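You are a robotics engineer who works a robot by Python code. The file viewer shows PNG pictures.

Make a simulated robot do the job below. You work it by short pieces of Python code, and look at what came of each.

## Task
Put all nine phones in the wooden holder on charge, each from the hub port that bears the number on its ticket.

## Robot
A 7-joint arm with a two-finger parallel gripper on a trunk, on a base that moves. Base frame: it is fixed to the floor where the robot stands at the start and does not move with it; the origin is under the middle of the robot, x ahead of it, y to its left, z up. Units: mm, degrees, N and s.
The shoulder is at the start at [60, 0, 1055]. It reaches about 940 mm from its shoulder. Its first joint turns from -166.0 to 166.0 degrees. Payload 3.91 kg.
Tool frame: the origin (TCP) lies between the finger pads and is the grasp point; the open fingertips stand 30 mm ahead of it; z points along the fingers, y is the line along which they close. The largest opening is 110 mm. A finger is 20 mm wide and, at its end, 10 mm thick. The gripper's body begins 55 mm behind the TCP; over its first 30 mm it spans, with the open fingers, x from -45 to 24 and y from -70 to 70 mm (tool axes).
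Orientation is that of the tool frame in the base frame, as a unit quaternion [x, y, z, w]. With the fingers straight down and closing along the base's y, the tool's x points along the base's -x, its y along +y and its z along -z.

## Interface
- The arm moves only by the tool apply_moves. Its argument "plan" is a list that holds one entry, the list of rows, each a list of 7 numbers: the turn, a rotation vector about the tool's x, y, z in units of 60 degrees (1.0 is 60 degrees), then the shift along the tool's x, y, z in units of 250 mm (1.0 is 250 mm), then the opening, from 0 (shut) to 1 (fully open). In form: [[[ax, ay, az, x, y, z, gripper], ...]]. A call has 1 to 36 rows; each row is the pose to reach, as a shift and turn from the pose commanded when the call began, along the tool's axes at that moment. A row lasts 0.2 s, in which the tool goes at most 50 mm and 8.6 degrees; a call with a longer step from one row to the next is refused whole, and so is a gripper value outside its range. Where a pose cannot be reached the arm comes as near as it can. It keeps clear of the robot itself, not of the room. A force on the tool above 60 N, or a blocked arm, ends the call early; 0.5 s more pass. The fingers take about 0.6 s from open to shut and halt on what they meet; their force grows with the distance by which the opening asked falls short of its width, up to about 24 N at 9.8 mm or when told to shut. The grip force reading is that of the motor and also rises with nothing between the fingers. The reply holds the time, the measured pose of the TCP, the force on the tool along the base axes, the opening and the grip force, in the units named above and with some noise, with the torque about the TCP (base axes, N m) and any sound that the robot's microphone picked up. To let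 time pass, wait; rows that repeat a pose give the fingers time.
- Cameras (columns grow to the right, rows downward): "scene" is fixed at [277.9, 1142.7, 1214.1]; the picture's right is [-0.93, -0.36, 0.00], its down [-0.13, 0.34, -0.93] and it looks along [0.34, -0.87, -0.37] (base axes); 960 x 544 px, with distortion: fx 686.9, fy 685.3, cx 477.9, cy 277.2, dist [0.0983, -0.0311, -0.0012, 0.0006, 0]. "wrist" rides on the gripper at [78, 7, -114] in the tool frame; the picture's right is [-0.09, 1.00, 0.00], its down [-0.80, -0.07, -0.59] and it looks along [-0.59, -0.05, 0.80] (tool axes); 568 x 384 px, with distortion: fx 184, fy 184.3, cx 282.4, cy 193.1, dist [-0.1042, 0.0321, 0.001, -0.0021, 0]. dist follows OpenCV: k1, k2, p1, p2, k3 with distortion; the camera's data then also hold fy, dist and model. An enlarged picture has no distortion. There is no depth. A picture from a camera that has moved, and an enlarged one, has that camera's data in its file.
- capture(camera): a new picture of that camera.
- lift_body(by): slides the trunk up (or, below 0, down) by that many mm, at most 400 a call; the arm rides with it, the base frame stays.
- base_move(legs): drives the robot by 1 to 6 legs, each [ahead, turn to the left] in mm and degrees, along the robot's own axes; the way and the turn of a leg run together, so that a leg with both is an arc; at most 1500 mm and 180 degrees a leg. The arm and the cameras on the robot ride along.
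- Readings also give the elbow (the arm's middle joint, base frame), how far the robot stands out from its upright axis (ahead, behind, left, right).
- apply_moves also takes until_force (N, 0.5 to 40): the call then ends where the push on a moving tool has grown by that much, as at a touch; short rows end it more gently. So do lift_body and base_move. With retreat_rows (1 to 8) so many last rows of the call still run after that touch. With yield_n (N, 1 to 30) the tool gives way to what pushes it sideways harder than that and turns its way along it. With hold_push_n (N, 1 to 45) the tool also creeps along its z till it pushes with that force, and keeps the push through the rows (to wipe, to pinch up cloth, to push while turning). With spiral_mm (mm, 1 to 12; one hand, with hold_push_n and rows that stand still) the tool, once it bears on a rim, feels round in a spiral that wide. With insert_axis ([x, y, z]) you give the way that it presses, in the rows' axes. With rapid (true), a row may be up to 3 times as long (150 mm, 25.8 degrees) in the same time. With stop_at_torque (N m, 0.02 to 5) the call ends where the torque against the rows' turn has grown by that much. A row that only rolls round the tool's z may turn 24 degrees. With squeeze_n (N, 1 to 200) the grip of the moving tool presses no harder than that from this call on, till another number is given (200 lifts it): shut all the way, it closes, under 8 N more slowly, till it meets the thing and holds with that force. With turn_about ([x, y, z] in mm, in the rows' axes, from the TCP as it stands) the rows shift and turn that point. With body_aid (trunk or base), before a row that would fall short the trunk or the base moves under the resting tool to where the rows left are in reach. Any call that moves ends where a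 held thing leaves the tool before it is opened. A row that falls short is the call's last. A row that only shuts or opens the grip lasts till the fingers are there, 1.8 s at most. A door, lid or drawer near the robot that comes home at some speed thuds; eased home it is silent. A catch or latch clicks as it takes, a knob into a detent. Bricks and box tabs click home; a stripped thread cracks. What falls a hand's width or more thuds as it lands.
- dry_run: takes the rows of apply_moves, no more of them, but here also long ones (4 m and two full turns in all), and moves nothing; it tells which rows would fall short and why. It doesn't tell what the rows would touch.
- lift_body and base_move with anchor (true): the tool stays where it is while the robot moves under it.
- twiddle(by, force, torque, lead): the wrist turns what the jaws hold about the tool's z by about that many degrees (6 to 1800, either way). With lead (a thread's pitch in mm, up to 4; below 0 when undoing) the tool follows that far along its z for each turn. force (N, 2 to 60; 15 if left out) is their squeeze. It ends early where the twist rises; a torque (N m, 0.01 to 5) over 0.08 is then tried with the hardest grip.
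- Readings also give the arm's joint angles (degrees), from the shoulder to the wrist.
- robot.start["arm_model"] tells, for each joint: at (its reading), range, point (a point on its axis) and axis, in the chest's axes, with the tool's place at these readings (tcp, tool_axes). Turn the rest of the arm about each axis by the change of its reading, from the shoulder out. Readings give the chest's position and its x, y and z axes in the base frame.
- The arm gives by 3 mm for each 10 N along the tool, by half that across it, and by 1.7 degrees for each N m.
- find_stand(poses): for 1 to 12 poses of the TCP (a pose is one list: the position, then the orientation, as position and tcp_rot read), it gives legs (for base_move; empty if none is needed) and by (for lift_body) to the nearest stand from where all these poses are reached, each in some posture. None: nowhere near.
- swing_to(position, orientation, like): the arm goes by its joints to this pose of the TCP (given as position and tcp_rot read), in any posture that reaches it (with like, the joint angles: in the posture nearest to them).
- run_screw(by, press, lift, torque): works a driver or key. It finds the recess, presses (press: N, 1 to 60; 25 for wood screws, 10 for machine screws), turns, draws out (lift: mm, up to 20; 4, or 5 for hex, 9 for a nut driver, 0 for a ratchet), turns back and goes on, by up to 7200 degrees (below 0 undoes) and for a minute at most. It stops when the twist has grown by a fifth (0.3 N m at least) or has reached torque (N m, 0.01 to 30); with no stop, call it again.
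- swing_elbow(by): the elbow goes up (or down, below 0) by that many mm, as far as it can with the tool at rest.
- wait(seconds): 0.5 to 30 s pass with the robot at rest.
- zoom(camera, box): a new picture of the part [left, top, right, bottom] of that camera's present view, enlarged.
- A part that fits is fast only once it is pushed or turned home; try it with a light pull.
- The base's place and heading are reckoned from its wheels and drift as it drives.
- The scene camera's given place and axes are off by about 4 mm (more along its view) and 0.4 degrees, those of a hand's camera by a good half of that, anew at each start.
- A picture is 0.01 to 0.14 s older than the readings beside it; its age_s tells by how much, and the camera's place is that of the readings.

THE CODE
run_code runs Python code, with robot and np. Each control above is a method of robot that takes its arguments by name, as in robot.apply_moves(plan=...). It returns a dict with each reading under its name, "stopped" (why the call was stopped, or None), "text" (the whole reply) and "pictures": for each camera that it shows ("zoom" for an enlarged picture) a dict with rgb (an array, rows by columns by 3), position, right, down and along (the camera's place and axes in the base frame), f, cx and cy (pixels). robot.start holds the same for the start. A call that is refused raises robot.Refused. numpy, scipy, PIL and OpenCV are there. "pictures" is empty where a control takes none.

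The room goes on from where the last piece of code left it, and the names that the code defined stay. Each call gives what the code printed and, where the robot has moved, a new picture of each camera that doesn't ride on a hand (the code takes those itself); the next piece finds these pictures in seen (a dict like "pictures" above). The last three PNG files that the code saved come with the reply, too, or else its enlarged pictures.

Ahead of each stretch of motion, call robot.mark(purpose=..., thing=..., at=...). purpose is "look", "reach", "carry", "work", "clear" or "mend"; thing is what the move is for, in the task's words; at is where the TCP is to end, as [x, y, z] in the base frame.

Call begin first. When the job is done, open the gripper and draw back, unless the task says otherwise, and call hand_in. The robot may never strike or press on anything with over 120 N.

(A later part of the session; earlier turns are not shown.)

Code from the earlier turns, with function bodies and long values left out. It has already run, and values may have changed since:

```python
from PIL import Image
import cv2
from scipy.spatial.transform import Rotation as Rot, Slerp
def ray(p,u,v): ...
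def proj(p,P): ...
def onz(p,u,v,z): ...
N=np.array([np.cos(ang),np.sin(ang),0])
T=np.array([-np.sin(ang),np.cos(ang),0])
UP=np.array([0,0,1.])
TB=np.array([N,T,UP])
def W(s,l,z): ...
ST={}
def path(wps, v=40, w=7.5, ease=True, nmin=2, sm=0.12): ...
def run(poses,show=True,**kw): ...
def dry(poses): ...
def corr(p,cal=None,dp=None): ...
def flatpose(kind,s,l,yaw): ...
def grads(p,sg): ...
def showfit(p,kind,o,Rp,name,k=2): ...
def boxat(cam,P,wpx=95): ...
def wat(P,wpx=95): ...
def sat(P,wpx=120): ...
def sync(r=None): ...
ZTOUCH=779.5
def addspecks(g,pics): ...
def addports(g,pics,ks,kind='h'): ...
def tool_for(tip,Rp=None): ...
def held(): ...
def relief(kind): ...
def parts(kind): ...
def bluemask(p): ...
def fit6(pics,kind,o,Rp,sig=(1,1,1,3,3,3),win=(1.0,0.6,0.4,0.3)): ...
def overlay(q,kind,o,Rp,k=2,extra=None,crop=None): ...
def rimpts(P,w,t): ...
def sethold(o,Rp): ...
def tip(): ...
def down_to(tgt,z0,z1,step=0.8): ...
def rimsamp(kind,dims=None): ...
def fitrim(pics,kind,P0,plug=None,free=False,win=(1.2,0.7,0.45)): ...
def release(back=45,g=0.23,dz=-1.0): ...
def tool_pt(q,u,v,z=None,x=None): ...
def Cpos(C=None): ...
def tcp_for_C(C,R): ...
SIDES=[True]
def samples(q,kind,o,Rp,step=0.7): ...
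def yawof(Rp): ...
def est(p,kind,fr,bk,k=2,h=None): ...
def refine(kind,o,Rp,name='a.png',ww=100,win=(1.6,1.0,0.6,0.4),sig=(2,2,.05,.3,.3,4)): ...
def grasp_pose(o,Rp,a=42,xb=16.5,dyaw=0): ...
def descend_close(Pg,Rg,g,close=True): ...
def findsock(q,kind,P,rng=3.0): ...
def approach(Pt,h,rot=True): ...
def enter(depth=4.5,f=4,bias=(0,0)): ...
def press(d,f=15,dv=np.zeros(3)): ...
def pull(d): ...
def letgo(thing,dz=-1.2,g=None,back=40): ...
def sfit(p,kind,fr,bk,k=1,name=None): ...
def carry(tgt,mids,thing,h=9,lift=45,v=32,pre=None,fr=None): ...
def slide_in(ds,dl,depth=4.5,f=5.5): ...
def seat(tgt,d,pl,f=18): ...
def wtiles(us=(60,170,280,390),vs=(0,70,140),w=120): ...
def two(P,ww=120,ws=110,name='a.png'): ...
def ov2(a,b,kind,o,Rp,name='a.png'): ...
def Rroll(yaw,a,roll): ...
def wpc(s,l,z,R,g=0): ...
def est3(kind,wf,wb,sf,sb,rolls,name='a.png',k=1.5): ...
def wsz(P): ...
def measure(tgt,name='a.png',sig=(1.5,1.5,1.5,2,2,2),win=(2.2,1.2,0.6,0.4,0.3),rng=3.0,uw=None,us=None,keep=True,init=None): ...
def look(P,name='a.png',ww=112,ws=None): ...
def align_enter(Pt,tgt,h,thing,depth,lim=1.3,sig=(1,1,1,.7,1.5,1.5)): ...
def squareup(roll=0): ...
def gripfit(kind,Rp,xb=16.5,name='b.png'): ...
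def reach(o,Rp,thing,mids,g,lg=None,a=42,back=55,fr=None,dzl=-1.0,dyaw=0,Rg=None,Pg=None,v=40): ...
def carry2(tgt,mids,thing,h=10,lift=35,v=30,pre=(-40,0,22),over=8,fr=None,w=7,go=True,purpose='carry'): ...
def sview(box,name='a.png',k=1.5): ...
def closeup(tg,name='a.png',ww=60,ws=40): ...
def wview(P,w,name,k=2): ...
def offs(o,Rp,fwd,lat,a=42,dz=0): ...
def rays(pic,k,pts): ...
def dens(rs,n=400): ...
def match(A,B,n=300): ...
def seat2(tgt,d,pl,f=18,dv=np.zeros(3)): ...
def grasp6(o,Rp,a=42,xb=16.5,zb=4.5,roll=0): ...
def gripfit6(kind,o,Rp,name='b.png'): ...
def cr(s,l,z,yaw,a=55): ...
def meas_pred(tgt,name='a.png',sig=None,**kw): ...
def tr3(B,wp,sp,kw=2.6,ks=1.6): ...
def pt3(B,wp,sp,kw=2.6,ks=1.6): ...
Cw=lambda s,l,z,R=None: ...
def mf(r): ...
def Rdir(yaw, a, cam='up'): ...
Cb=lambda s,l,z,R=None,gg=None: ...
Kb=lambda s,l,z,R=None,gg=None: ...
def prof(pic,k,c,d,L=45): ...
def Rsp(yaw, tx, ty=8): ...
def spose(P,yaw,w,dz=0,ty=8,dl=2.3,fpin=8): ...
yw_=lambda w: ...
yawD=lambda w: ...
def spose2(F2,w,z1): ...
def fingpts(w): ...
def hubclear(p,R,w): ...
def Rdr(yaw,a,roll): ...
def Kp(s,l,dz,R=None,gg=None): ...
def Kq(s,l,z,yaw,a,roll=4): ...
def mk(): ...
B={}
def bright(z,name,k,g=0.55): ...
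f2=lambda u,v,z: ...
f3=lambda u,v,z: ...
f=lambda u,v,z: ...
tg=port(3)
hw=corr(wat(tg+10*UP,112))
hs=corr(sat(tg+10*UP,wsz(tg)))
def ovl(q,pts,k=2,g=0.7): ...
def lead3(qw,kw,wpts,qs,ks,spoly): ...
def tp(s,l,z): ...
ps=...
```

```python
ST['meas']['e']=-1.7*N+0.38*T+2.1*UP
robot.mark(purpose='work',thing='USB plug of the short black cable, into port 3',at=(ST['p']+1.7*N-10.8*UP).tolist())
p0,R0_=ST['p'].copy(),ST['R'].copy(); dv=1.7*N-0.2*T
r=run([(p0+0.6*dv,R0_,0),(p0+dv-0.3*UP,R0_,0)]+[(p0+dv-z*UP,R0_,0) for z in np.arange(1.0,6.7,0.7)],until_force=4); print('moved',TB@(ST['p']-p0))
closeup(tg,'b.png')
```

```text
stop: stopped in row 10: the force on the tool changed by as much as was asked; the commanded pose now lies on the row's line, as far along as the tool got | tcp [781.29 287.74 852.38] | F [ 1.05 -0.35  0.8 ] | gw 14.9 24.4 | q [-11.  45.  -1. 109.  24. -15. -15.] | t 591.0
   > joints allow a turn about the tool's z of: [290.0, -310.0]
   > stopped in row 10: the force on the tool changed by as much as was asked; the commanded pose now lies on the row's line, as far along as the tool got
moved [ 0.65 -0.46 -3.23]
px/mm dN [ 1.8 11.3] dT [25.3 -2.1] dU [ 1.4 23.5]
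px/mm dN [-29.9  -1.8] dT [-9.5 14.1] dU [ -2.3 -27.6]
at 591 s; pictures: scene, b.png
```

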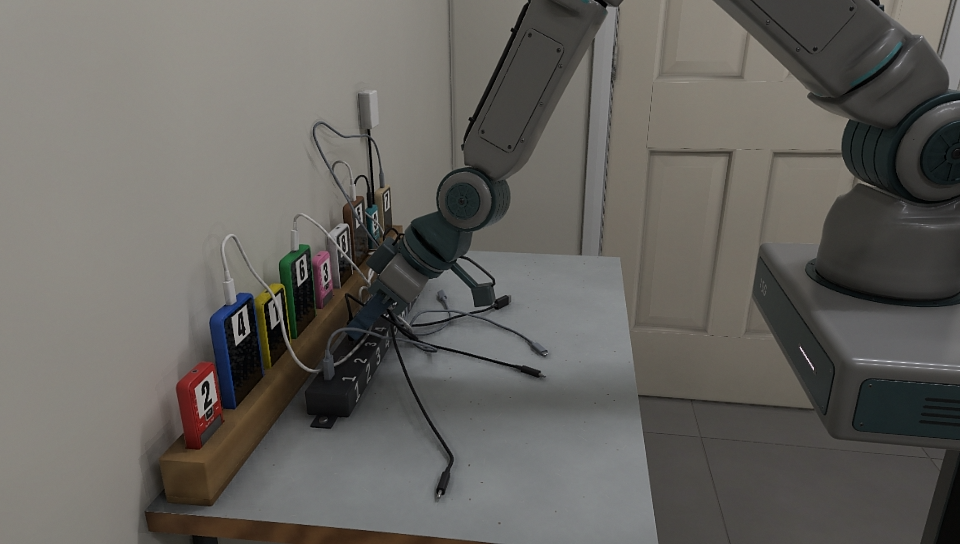

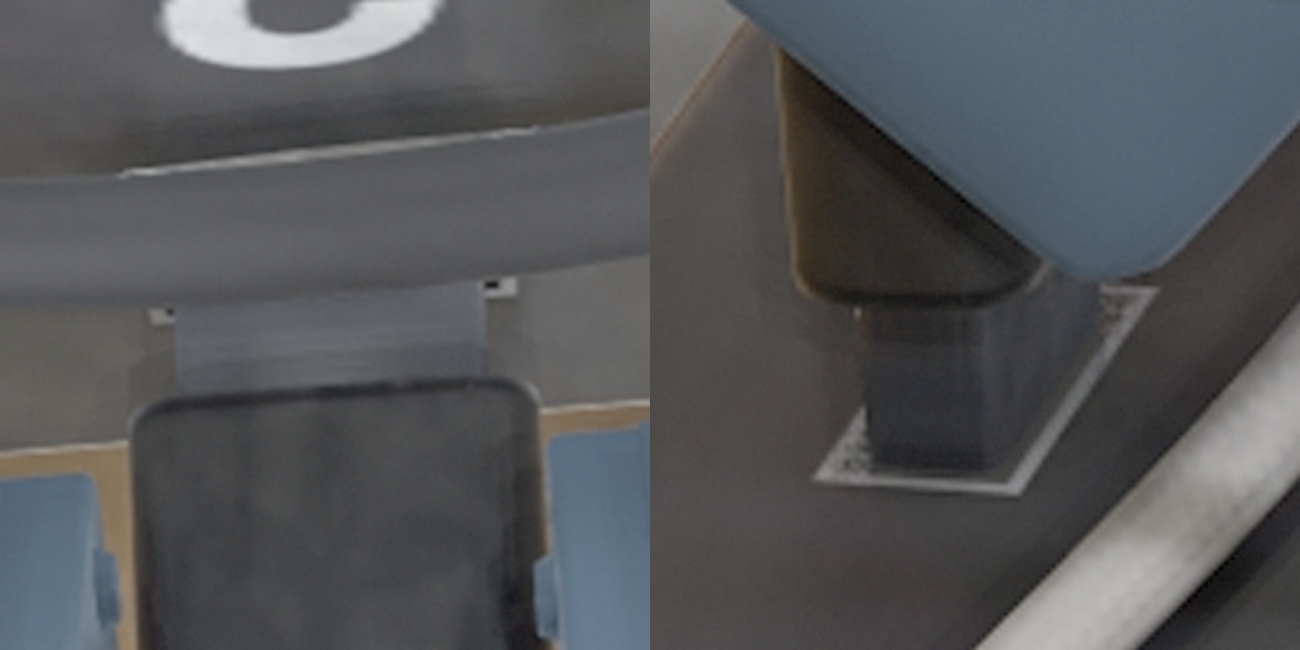

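```python
r=seat(tg,12,6.8)
```

```text
stop: None | tcp [781.27 287.47 845.8 ] | F [-4.48  1.04 10.2 ] | gw 14.9 23.6 | q [-10.  46.  -0. 109.  23. -17. -14.] | t 593.8
   > joints allow a turn about the tool's z of: [290.0, -310.0]
   > heard: snap
moved [-0.02 -0.27 -6.58]
stop: None | tcp [782.01 287.3  845.98] | F [-1.13 -0.87 -5.7 ] | gw 14.9 24.4 | q [-11.  46.  -1. 109.  24. -16. -15.] | t 594.8
   > mean force: [-0.86, 0.3, -4.71]
   > joints allow a turn about the tool's z of: [290.0, -310.0]
moved [ 0.75 -0.16  0.18]
at 595 s; pictures: scene, b.png
```

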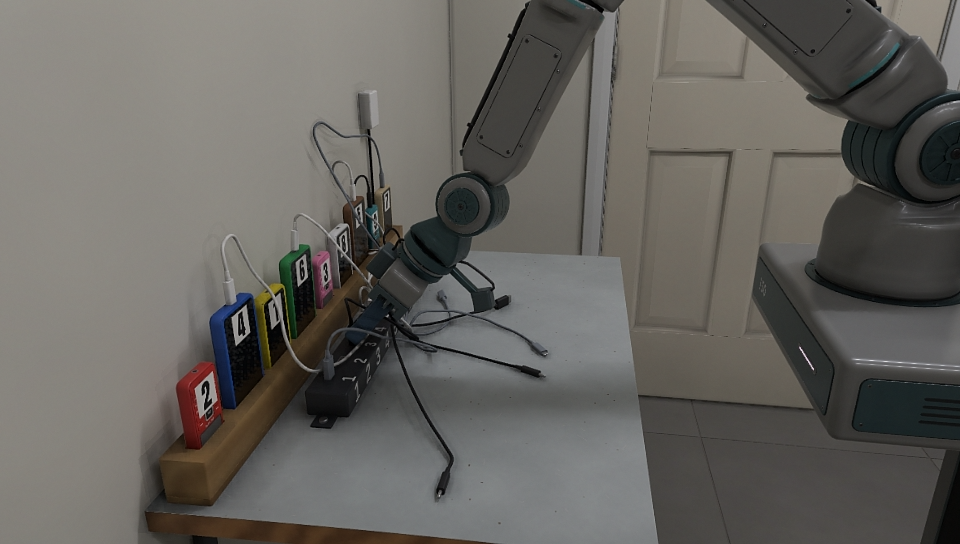

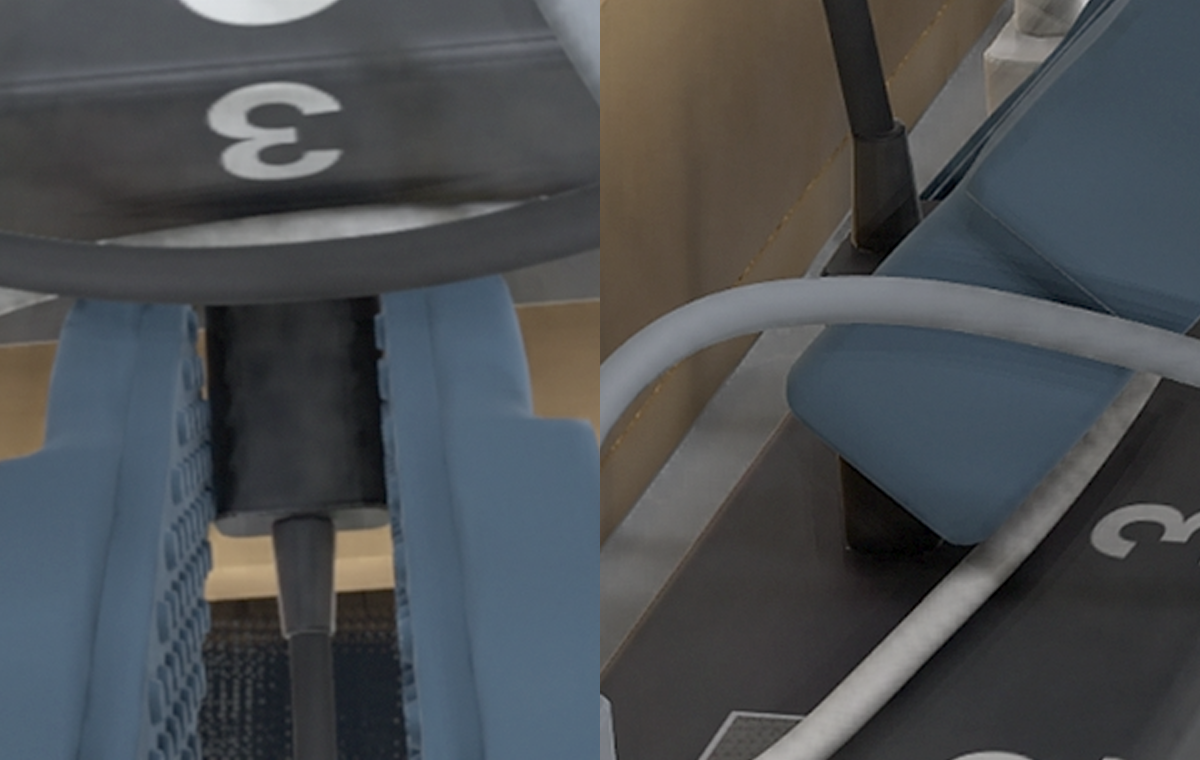

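```python
zs=bright(sat(W(665,80,788),110),'a.png',1.5,0.7)
sview([330,250,570,400],'b.png',1.5)
```

```text
at 595 s; pictures: a.png, b.png
```

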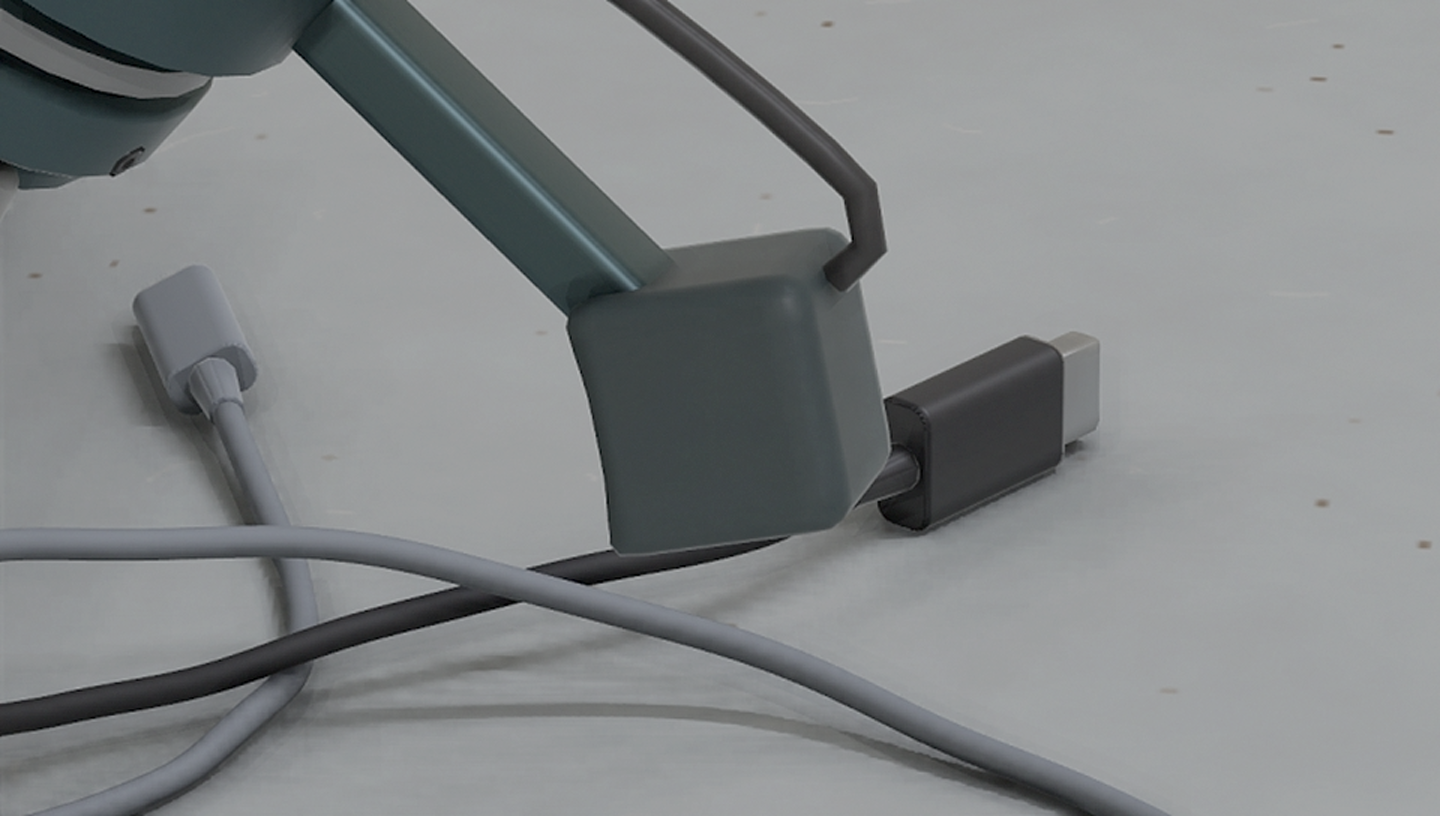

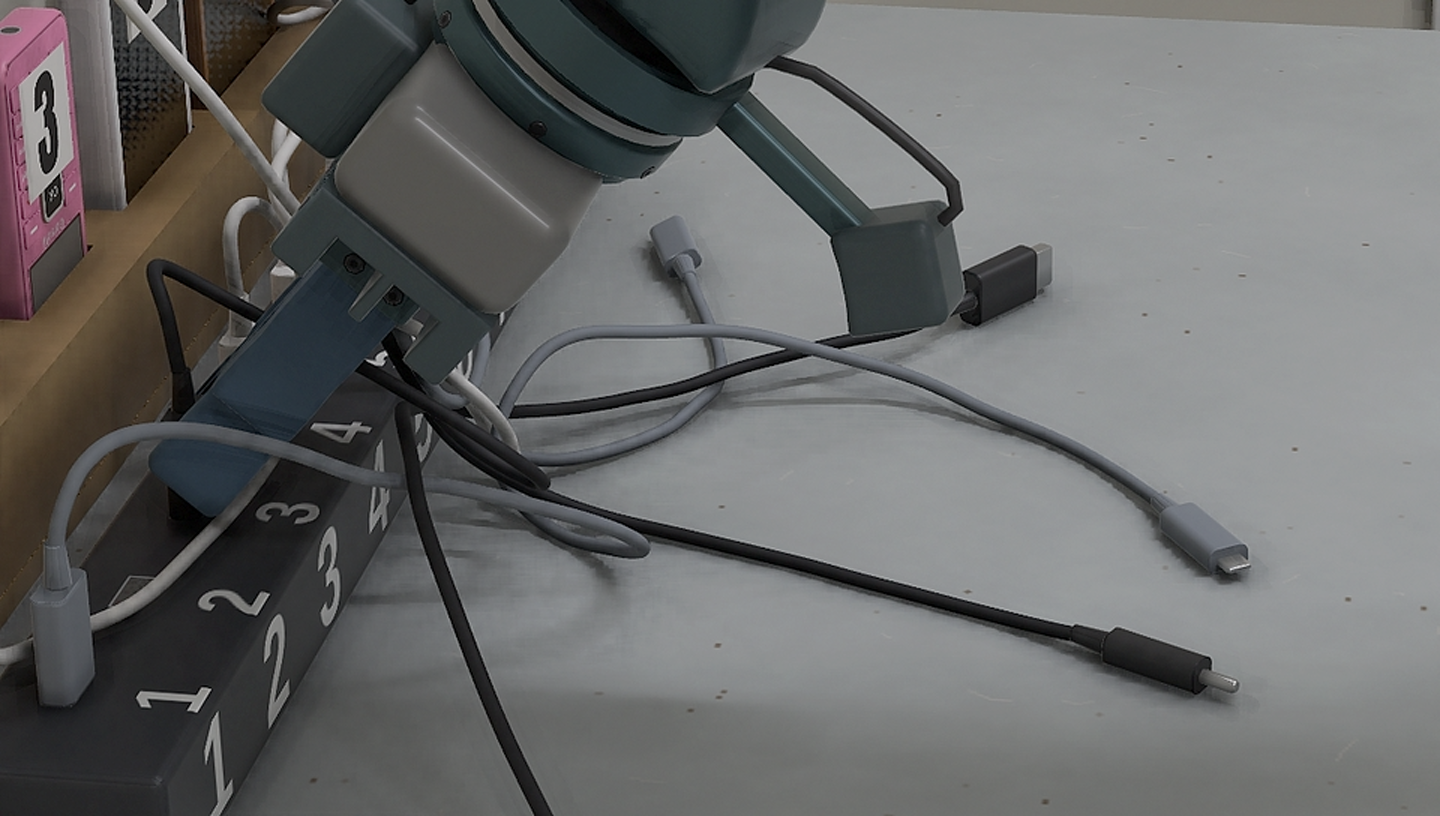

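```python
q0=corr(B['s']); u=proj(q0,W(640,72,786)); print(u)
c=B['s']['rgb'][int(u[1])-45:int(u[1])+45,int(u[0])-70:int(u[0])+70]
Image.fromarray(cv2.resize(np.clip(255*(c/255.)**0.7,0,255).astype(np.uint8),None,fx=7,fy=7,interpolation=cv2.INTER_CUBIC)).save('a.png')
q=corr(zs); f=lambda u,v,z: onz(q,(u+.5)/1.5-.5,(v+.5)/1.5-.5,z)
a_,b_=f(1045,343,796),f(908,406,796); print(TB@a_,TB@b_,np.linalg.norm(a_-b_))
d=(a_-b_)/np.linalg.norm(a_-b_); y=np.cross(UP,d); R0_=np.array([d,y,np.cross(d,y)]).T@Rot.from_euler('x',90,degrees=True).as_matrix()
SIDES[0]=True; oE,RE,x6,n=fit6([q],'A',a_-8*UP,R0_,(2,2,2,5,3,3),(1.2,.7,.4)); print(TB@oE,yawof(RE),x6,n,TB@RE)
Image.fromarray(overlay(q,'A',oE,RE,1.5)).save('b.png')
```

```text
[577.04 201.93]
[627.2   74.26 796.  ] [641.11  94.6  796.  ] 24.642549204051647
[627.99  72.86 787.62] -121.15170958974204 [ 0.71 -0.38 -1.45  0.93  3.19 -1.88] [152] [[-0.52 -0.03 -0.86]
 [-0.86 -0.02  0.52]
 [-0.03  1.   -0.02]]
at 595 s; pictures: a.png, b.png
```

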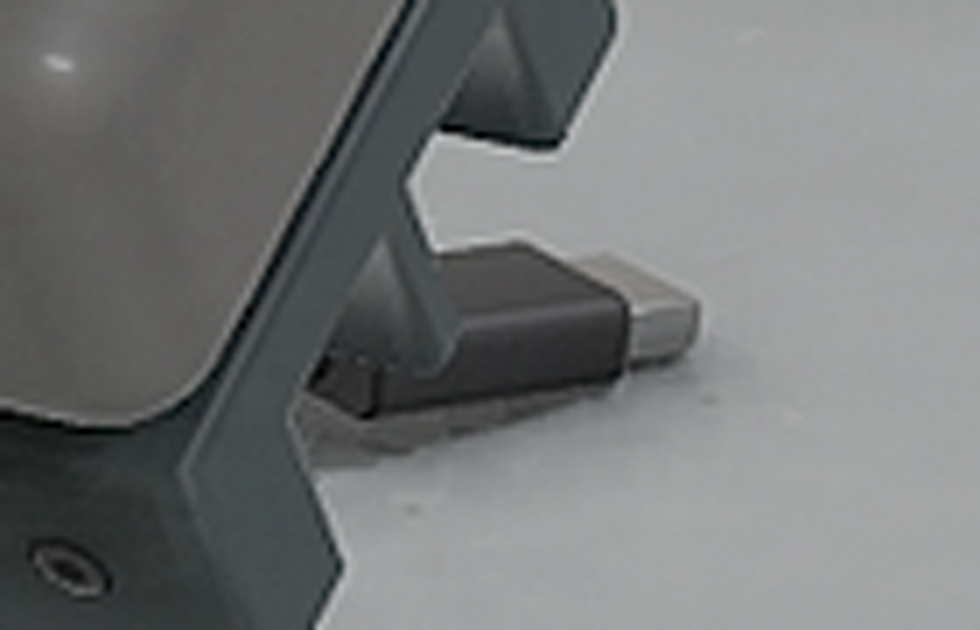

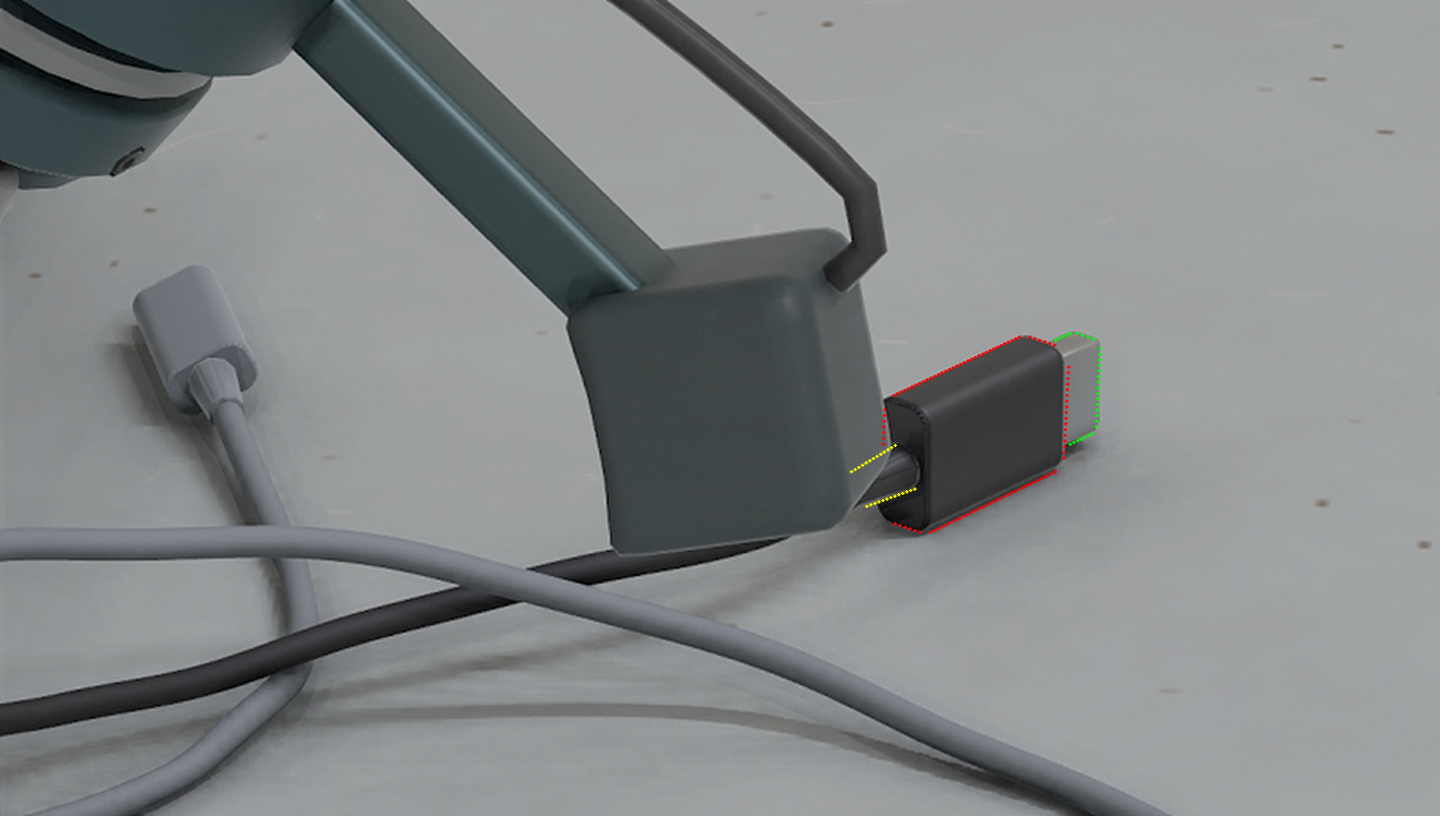

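```python
yE=yawof(RE); oF,RF=flatpose('A',*(TB@oE)[:2],yE); eR=-RF[:,1]; print(TB@eR)
Pg,Rg=grasp_pose(oF+12*eR,RF,45,14)
p0,R0_=ST['p'].copy(),ST['R'].copy(); pb=p0-60*R0_[:,2]+4*UP; sl=Slerp([0,1],Rot.from_matrix([R0_,Rg]))
def mk(): return path([(pb,R0_,0.21),(W(690,225,915),sl(0.35).as_matrix(),0.3),(W(650,140,885),sl(0.85).as_matrix(),0.36),(Pg+50*UP,Rg,0.36),(Pg+26*UP,Rg,0.36)],v=40)
ps=mk(); d=dry(ps)
for p,R,g in ps: print(np.round(TB@p),np.round(TB@R[:,2],2),'cam',np.round(TB@(p+R@np.array([78,7,-114]))),'blk',np.round(TB@(p+R@np.array([-45,0,-55]))))
```

```text
[-0.86  0.52  0.  ]
every row is in reach
[773. 287. 858.] [ 0.65 -0.   -0.76] cam [639. 295. 893.] blk [771. 287. 929.]
[754. 286. 880.] [ 0.64 -0.   -0.77] cam [621. 292. 917.] blk [754. 286. 951.]
[738. 279. 896.] [ 0.6 -0.  -0.8] cam [607. 283. 939.] blk [741. 282. 967.]
[726. 268. 902.] [ 0.53 -0.02 -0.85] cam [599. 267. 957.] blk [735. 274. 972.]
[715. 255. 906.] [ 0.45 -0.03 -0.89] cam [595. 250. 973.] blk [730. 266. 974.]
[705. 242. 910.] [ 0.37 -0.06 -0.93] cam [591. 235. 988.] blk [725. 258. 976.]
[695. 230. 912.] [ 0.28 -0.09 -0.96] cam [ 590.  220. 1002.] blk [720. 250. 975.]
[687. 218. 912.] [ 0.19 -0.13 -0.97] cam [ 591.  207. 1011.] blk [717. 243. 971.]
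[681. 206. 908.] [ 0.11 -0.17 -0.98] cam [ 596.  196. 1017.] blk [715. 236. 963.]
[675. 194. 904.] [ 0.03 -0.22 -0.98] cam [ 602.  185. 1021.] blk [712. 229. 954.]
[670. 182. 900.] [-0.05 -0.27 -0.96] cam [ 608.  176. 1023.] blk [709. 221. 944.]
[664. 170. 896.] [-0.12 -0.33 -0.94] cam [ 614.  167. 1025.] blk [705. 214. 933.]
[658. 158. 891.] [-0.19 -0.39 -0.9 ] cam [ 621.  160. 1025.] blk [700. 206. 923.]
[652. 145. 886.] [-0.25 -0.45 -0.86] cam [ 628.  153. 1022.] blk [694. 197. 911.]
[646. 130. 878.] [-0.3  -0.51 -0.81] cam [ 634.  144. 1015.] blk [686. 186. 896.]
[639. 115. 864.] [-0.34 -0.56 -0.75] cam [ 638.  135. 1001.] blk [677. 173. 875.]
[633. 103. 848.] [-0.36 -0.6  -0.71] cam [640. 128. 984.] blk [670. 164. 855.]
[633. 103. 834.] [-0.37 -0.61 -0.71] cam [640. 128. 970.] blk [670. 163. 841.]
at 595 s; pictures: scene
```

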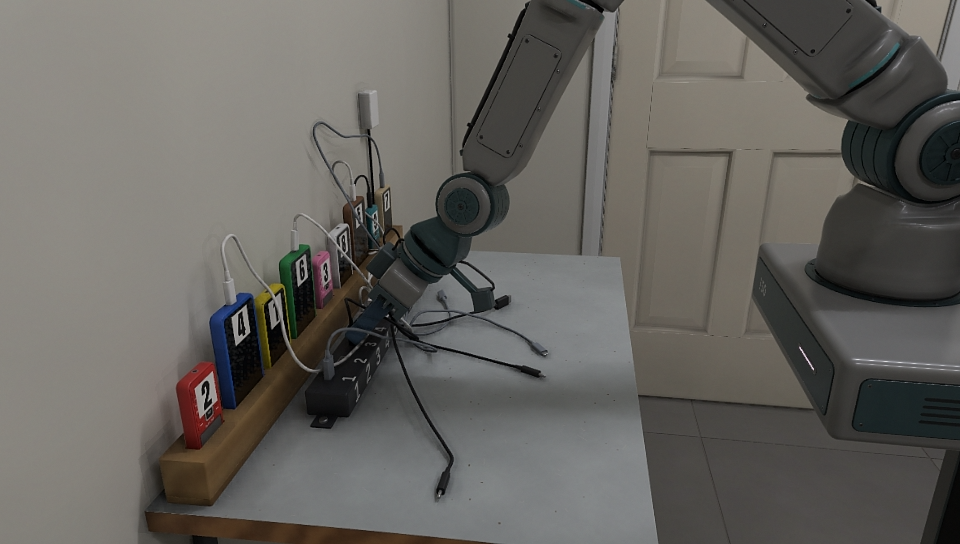

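```python
robot.mark(purpose='clear',thing='USB plug in port 3',at=pb.tolist())
run([(p0-1.0*UP,R0_,0),(p0-1.0*UP,R0_,0.21)],show=False)
run(path([(pb,R0_,0.21),(W(715,255,908),sl(0.2).as_matrix(),0.27)],v=40))
B={}
B['w']=wview(W(765,245,825),190,'a.png',2.6)
B['s']=sview([300,250,480,390],'b.png',1.6)
```

```text
stop: None | tcp [716.84 256.32 909.59] | F [ 0.27 -0.17 -0.4 ] | gw 30.1 0.0 | q [-22.  33. -18. 114.  20.  10. -22.] | t 597.3
   > joints allow a turn about the tool's z of: [240.0, -230.0]
at 597 s; pictures: scene, a.png, b.png
```

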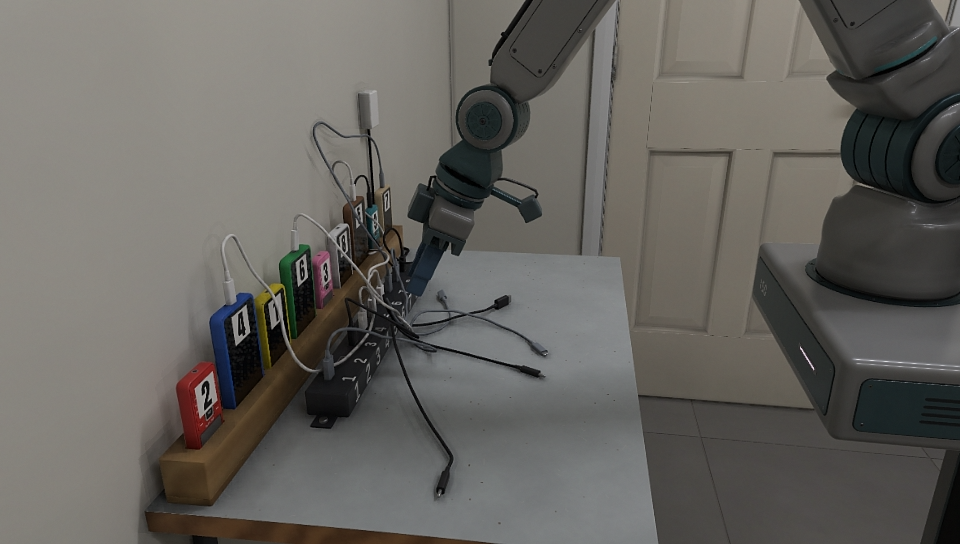

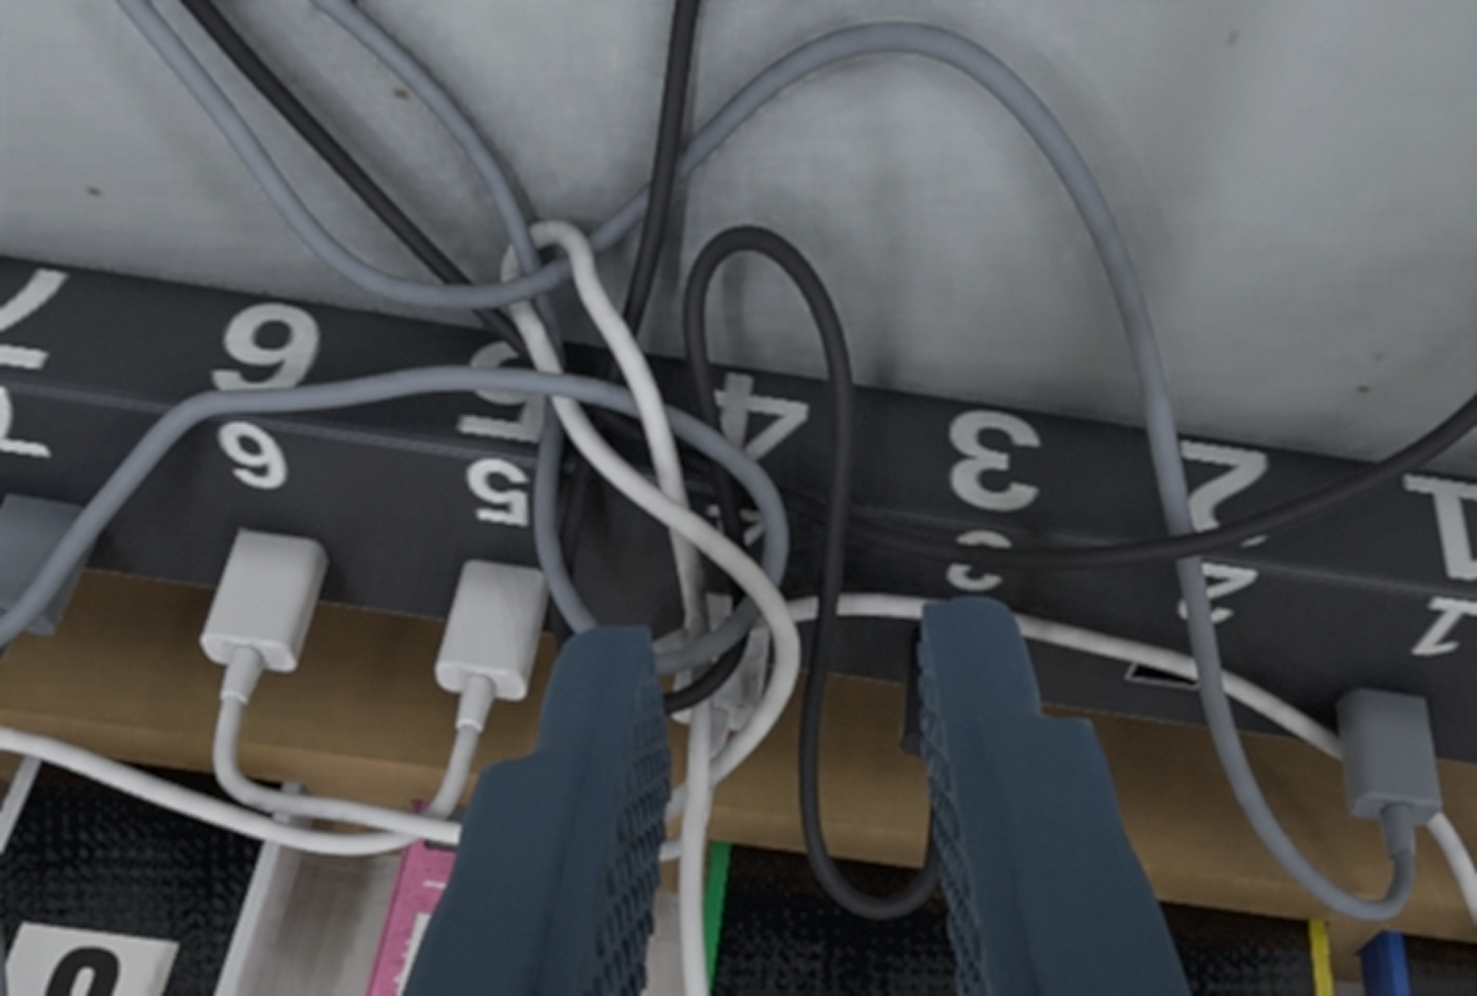

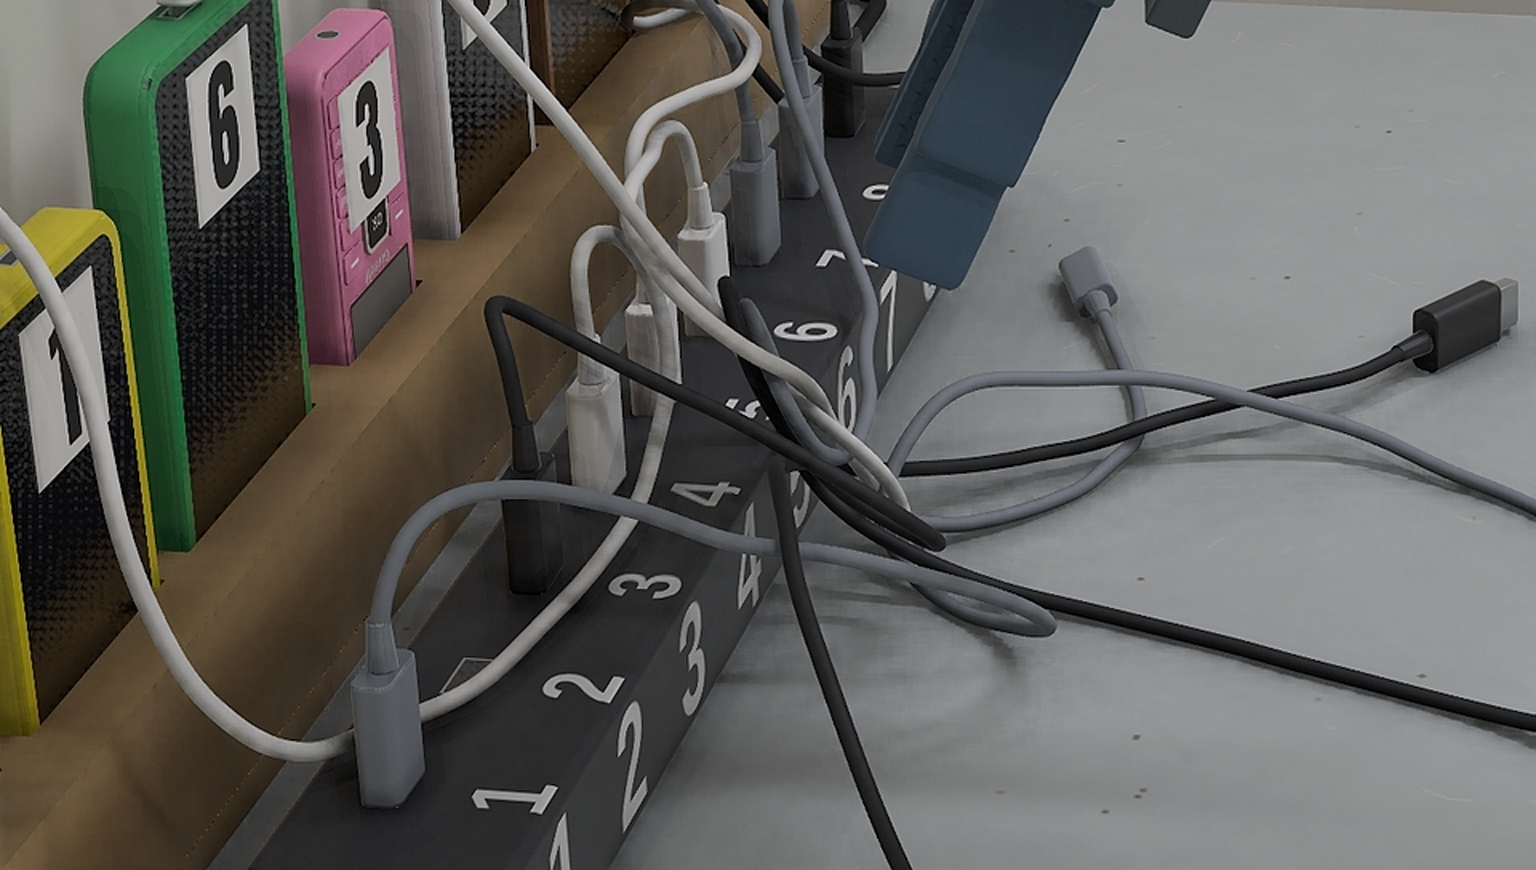

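```python
robot.mark(purpose='reach',thing='USB plug of the long black cable, for port 2',at=Pg.tolist())
ps=path([(W(690,222,912),sl(0.38).as_matrix(),0.3),(W(650,140,885),sl(0.85).as_matrix(),0.36),(Pg+50*UP,Rg,0.36),(Pg+26*UP,Rg,0.36)],v=40)
r=run(ps)
SIDES[0]=True; pz=wat(oE-12*RE[:,0],110); q=corr(pz); o1,R1,x6,n=fit6([q],'A',oE,RE,(3,.05,3,3,4,.3),(2.5,1.6,1,.6,.4)); print(TB@o1,yawof(R1),x6,n)
Image.fromarray(overlay(q,'A',o1,R1,2)).save('a.png'); sview([380,250,560,380],'b.png',1.4)
```

```text
stop: None | tcp [630.96 101.   832.33] | F [-0.93  0.42  0.1 ] | gw 39.8 0.1 | q [-23.  57. -29.  96. -16.  56. -47.] | t 600.5
   > joints allow a turn about the tool's z of: [280.0, -150.0]
[628.04  70.39 787.56] -124.31505763673013 [ 2.09 -0.01 -1.31  8.17 -2.56  6.9 ] [145]
at 601 s; pictures: scene, a.png, b.png
```

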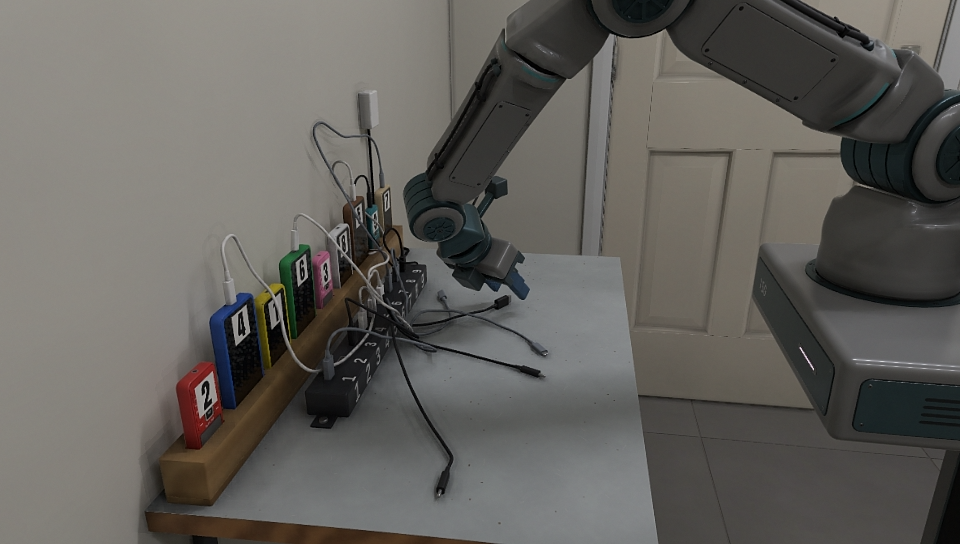

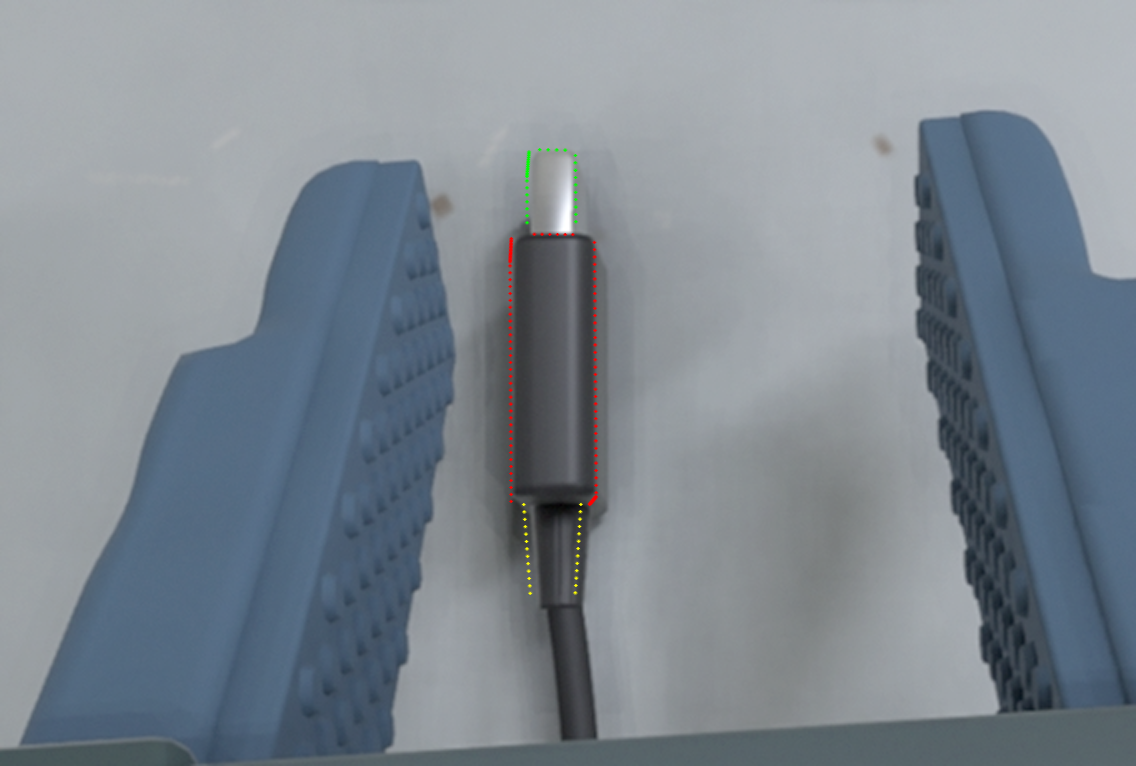

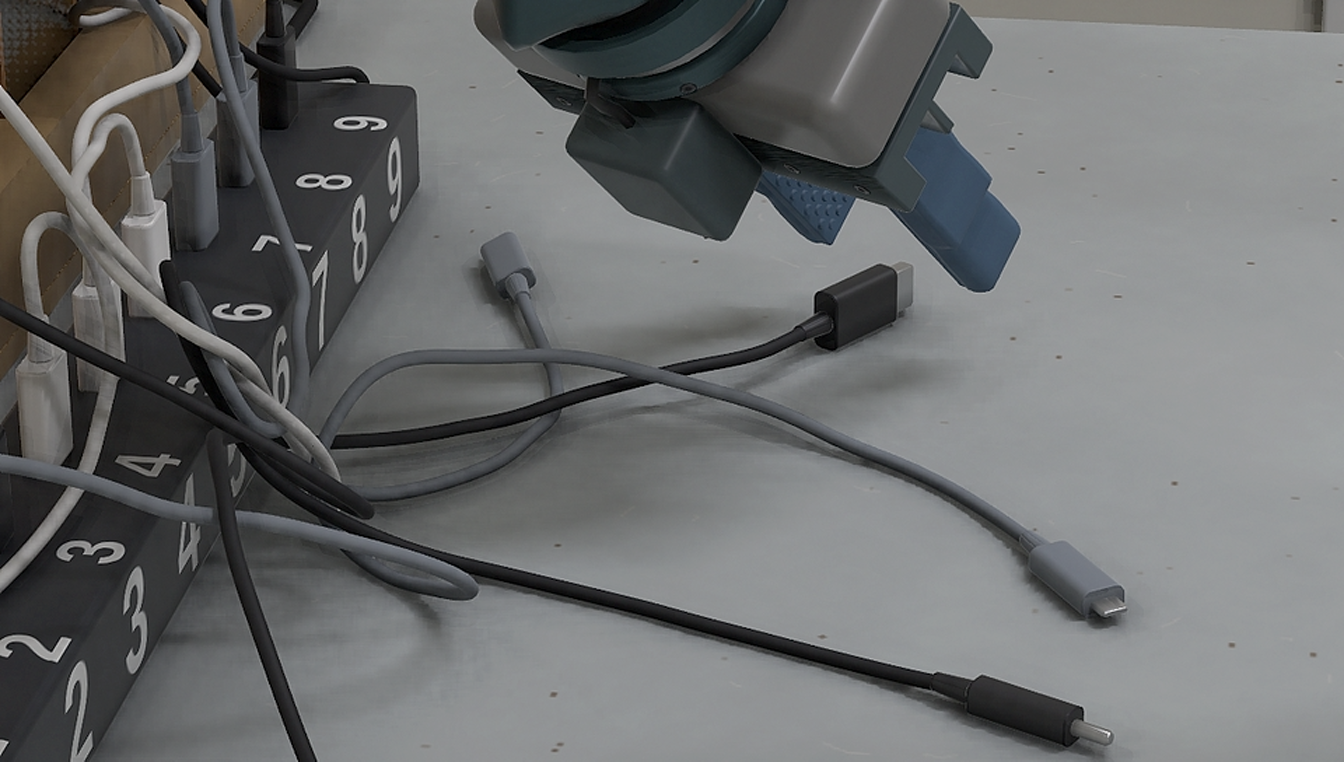

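```python
oF,RF=flatpose('A',628.3,71.0,-123.5); eR=-RF[:,1]
Pg,Rg=grasp_pose(oF+12.5*eR,RF,45,14)
robot.mark(purpose='work',thing='USB plug of the long black cable, tipped flat for gripping',at=(Pg+11*UP+14*eR).tolist())
ps=[(Pg+20*UP,Rg,.36),(Pg+14*UP+1*eR,Rg,.36),(Pg+11.5*UP+3.5*eR,Rg,.36),(Pg+11*UP+7*eR,Rg,.36),(Pg+11*UP+10.5*eR,Rg,.36),(Pg+11*UP+14*eR,Rg,.36),(Pg+11*UP+15.5*eR,Rg,.36)]
r=run(ps,until_force=3)
pz=wview(oF+12*eR-12*RF[:,0],110,'a.png',2); bright(sat(W(640,80,788),80),'b.png',1.2,0.7)
```

```text
stop: None | tcp [623.31 110.76 819.21] | F [ 0.05  0.19 -0.1 ] | gw 39.8 0.0 | q [-24.  59. -28.  97. -14.  57. -44.] | t 602.5
   > joints allow a turn about the tool's z of: [270.0, -160.0]
at 602 s; pictures: scene, a.png, b.png
```

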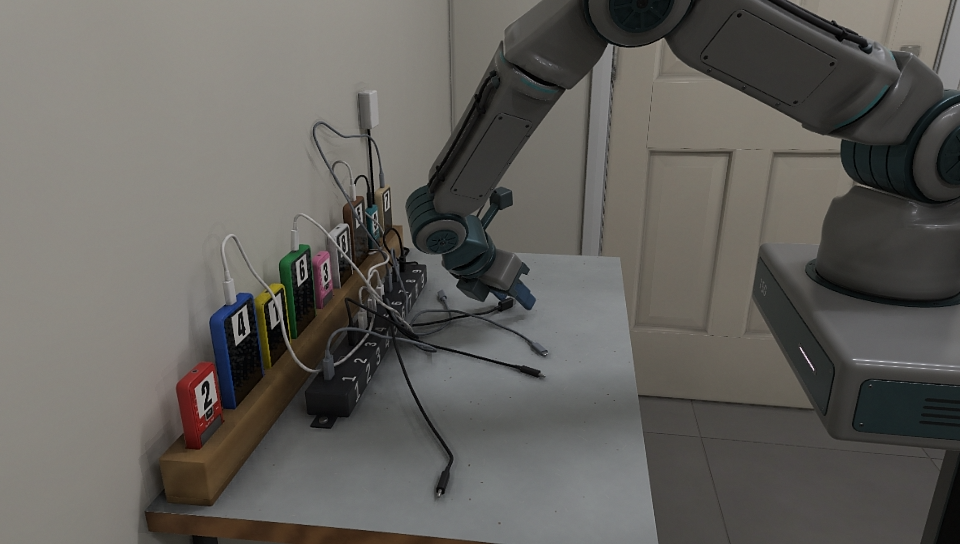

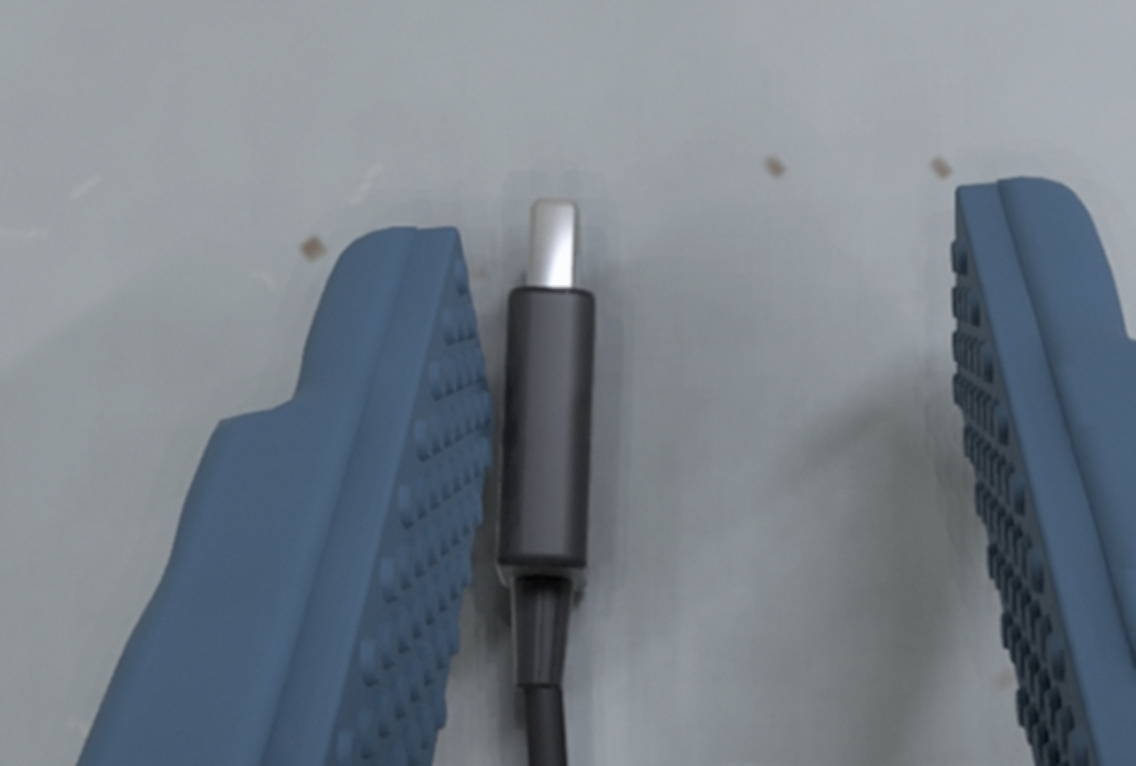

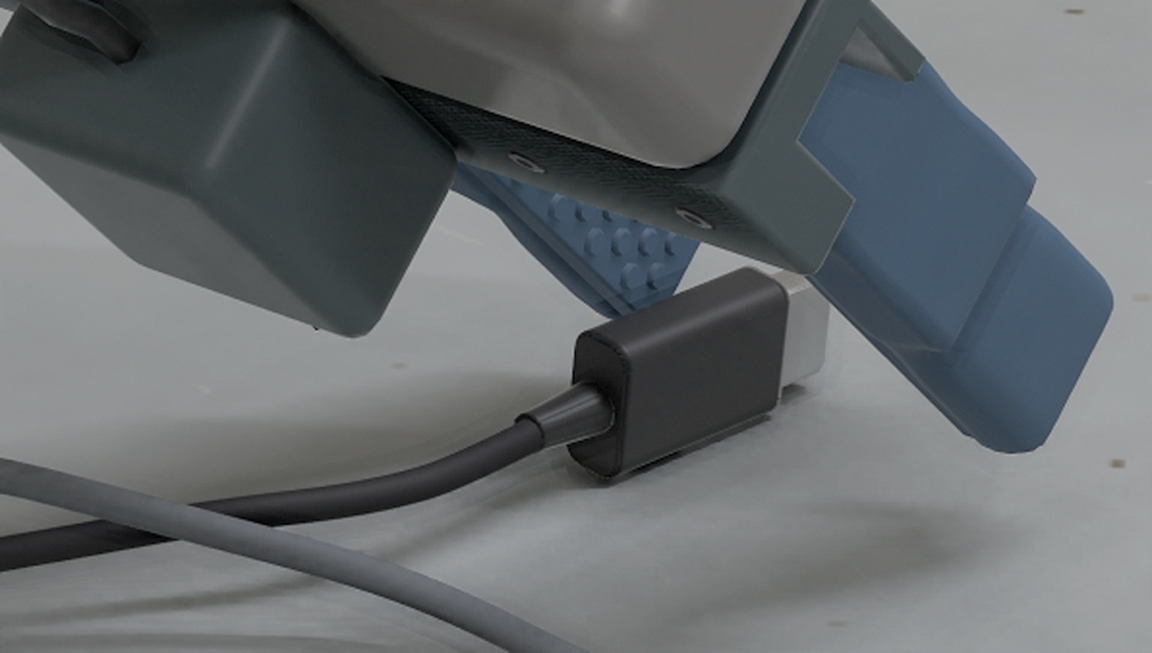

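```python
p0,R0_=ST['p'].copy(),ST['R'].copy(); h0=Cpos()[2]-ZTOUCH; print(h0)
robot.mark(purpose='mend',thing='USB plug of the long black cable, tipped flat for gripping',at=(p0+19*eR).tolist())
ps=[(p0+(x+8)*eR+(h-h0)*UP,R0_,.36) for x,h in [(-8.7,8),(-8.2,7.5),(-5.5,10.5),(-2,13),(2,14.3),(6,14),(9.5,12),(11,10)]]
r=run(ps,until_force=3)
pz=wview(oF+24*eR-12*RF[:,0],110,'a.png',2); bright(sat(W(630,85,788),80),'b.png',1.2,0.7)
```

```text
11.521097744362578
stop: None | tcp [606.28 121.9  816.22] | F [ 0.68 -0.16 -0.1 ] | gw 39.8 0.1 | q [-25.  58. -28. 100. -14.  56. -43.] | t 604.5
   > joints allow a turn about the tool's z of: [270.0, -160.0]
at 604 s; pictures: scene, a.png, b.png
```

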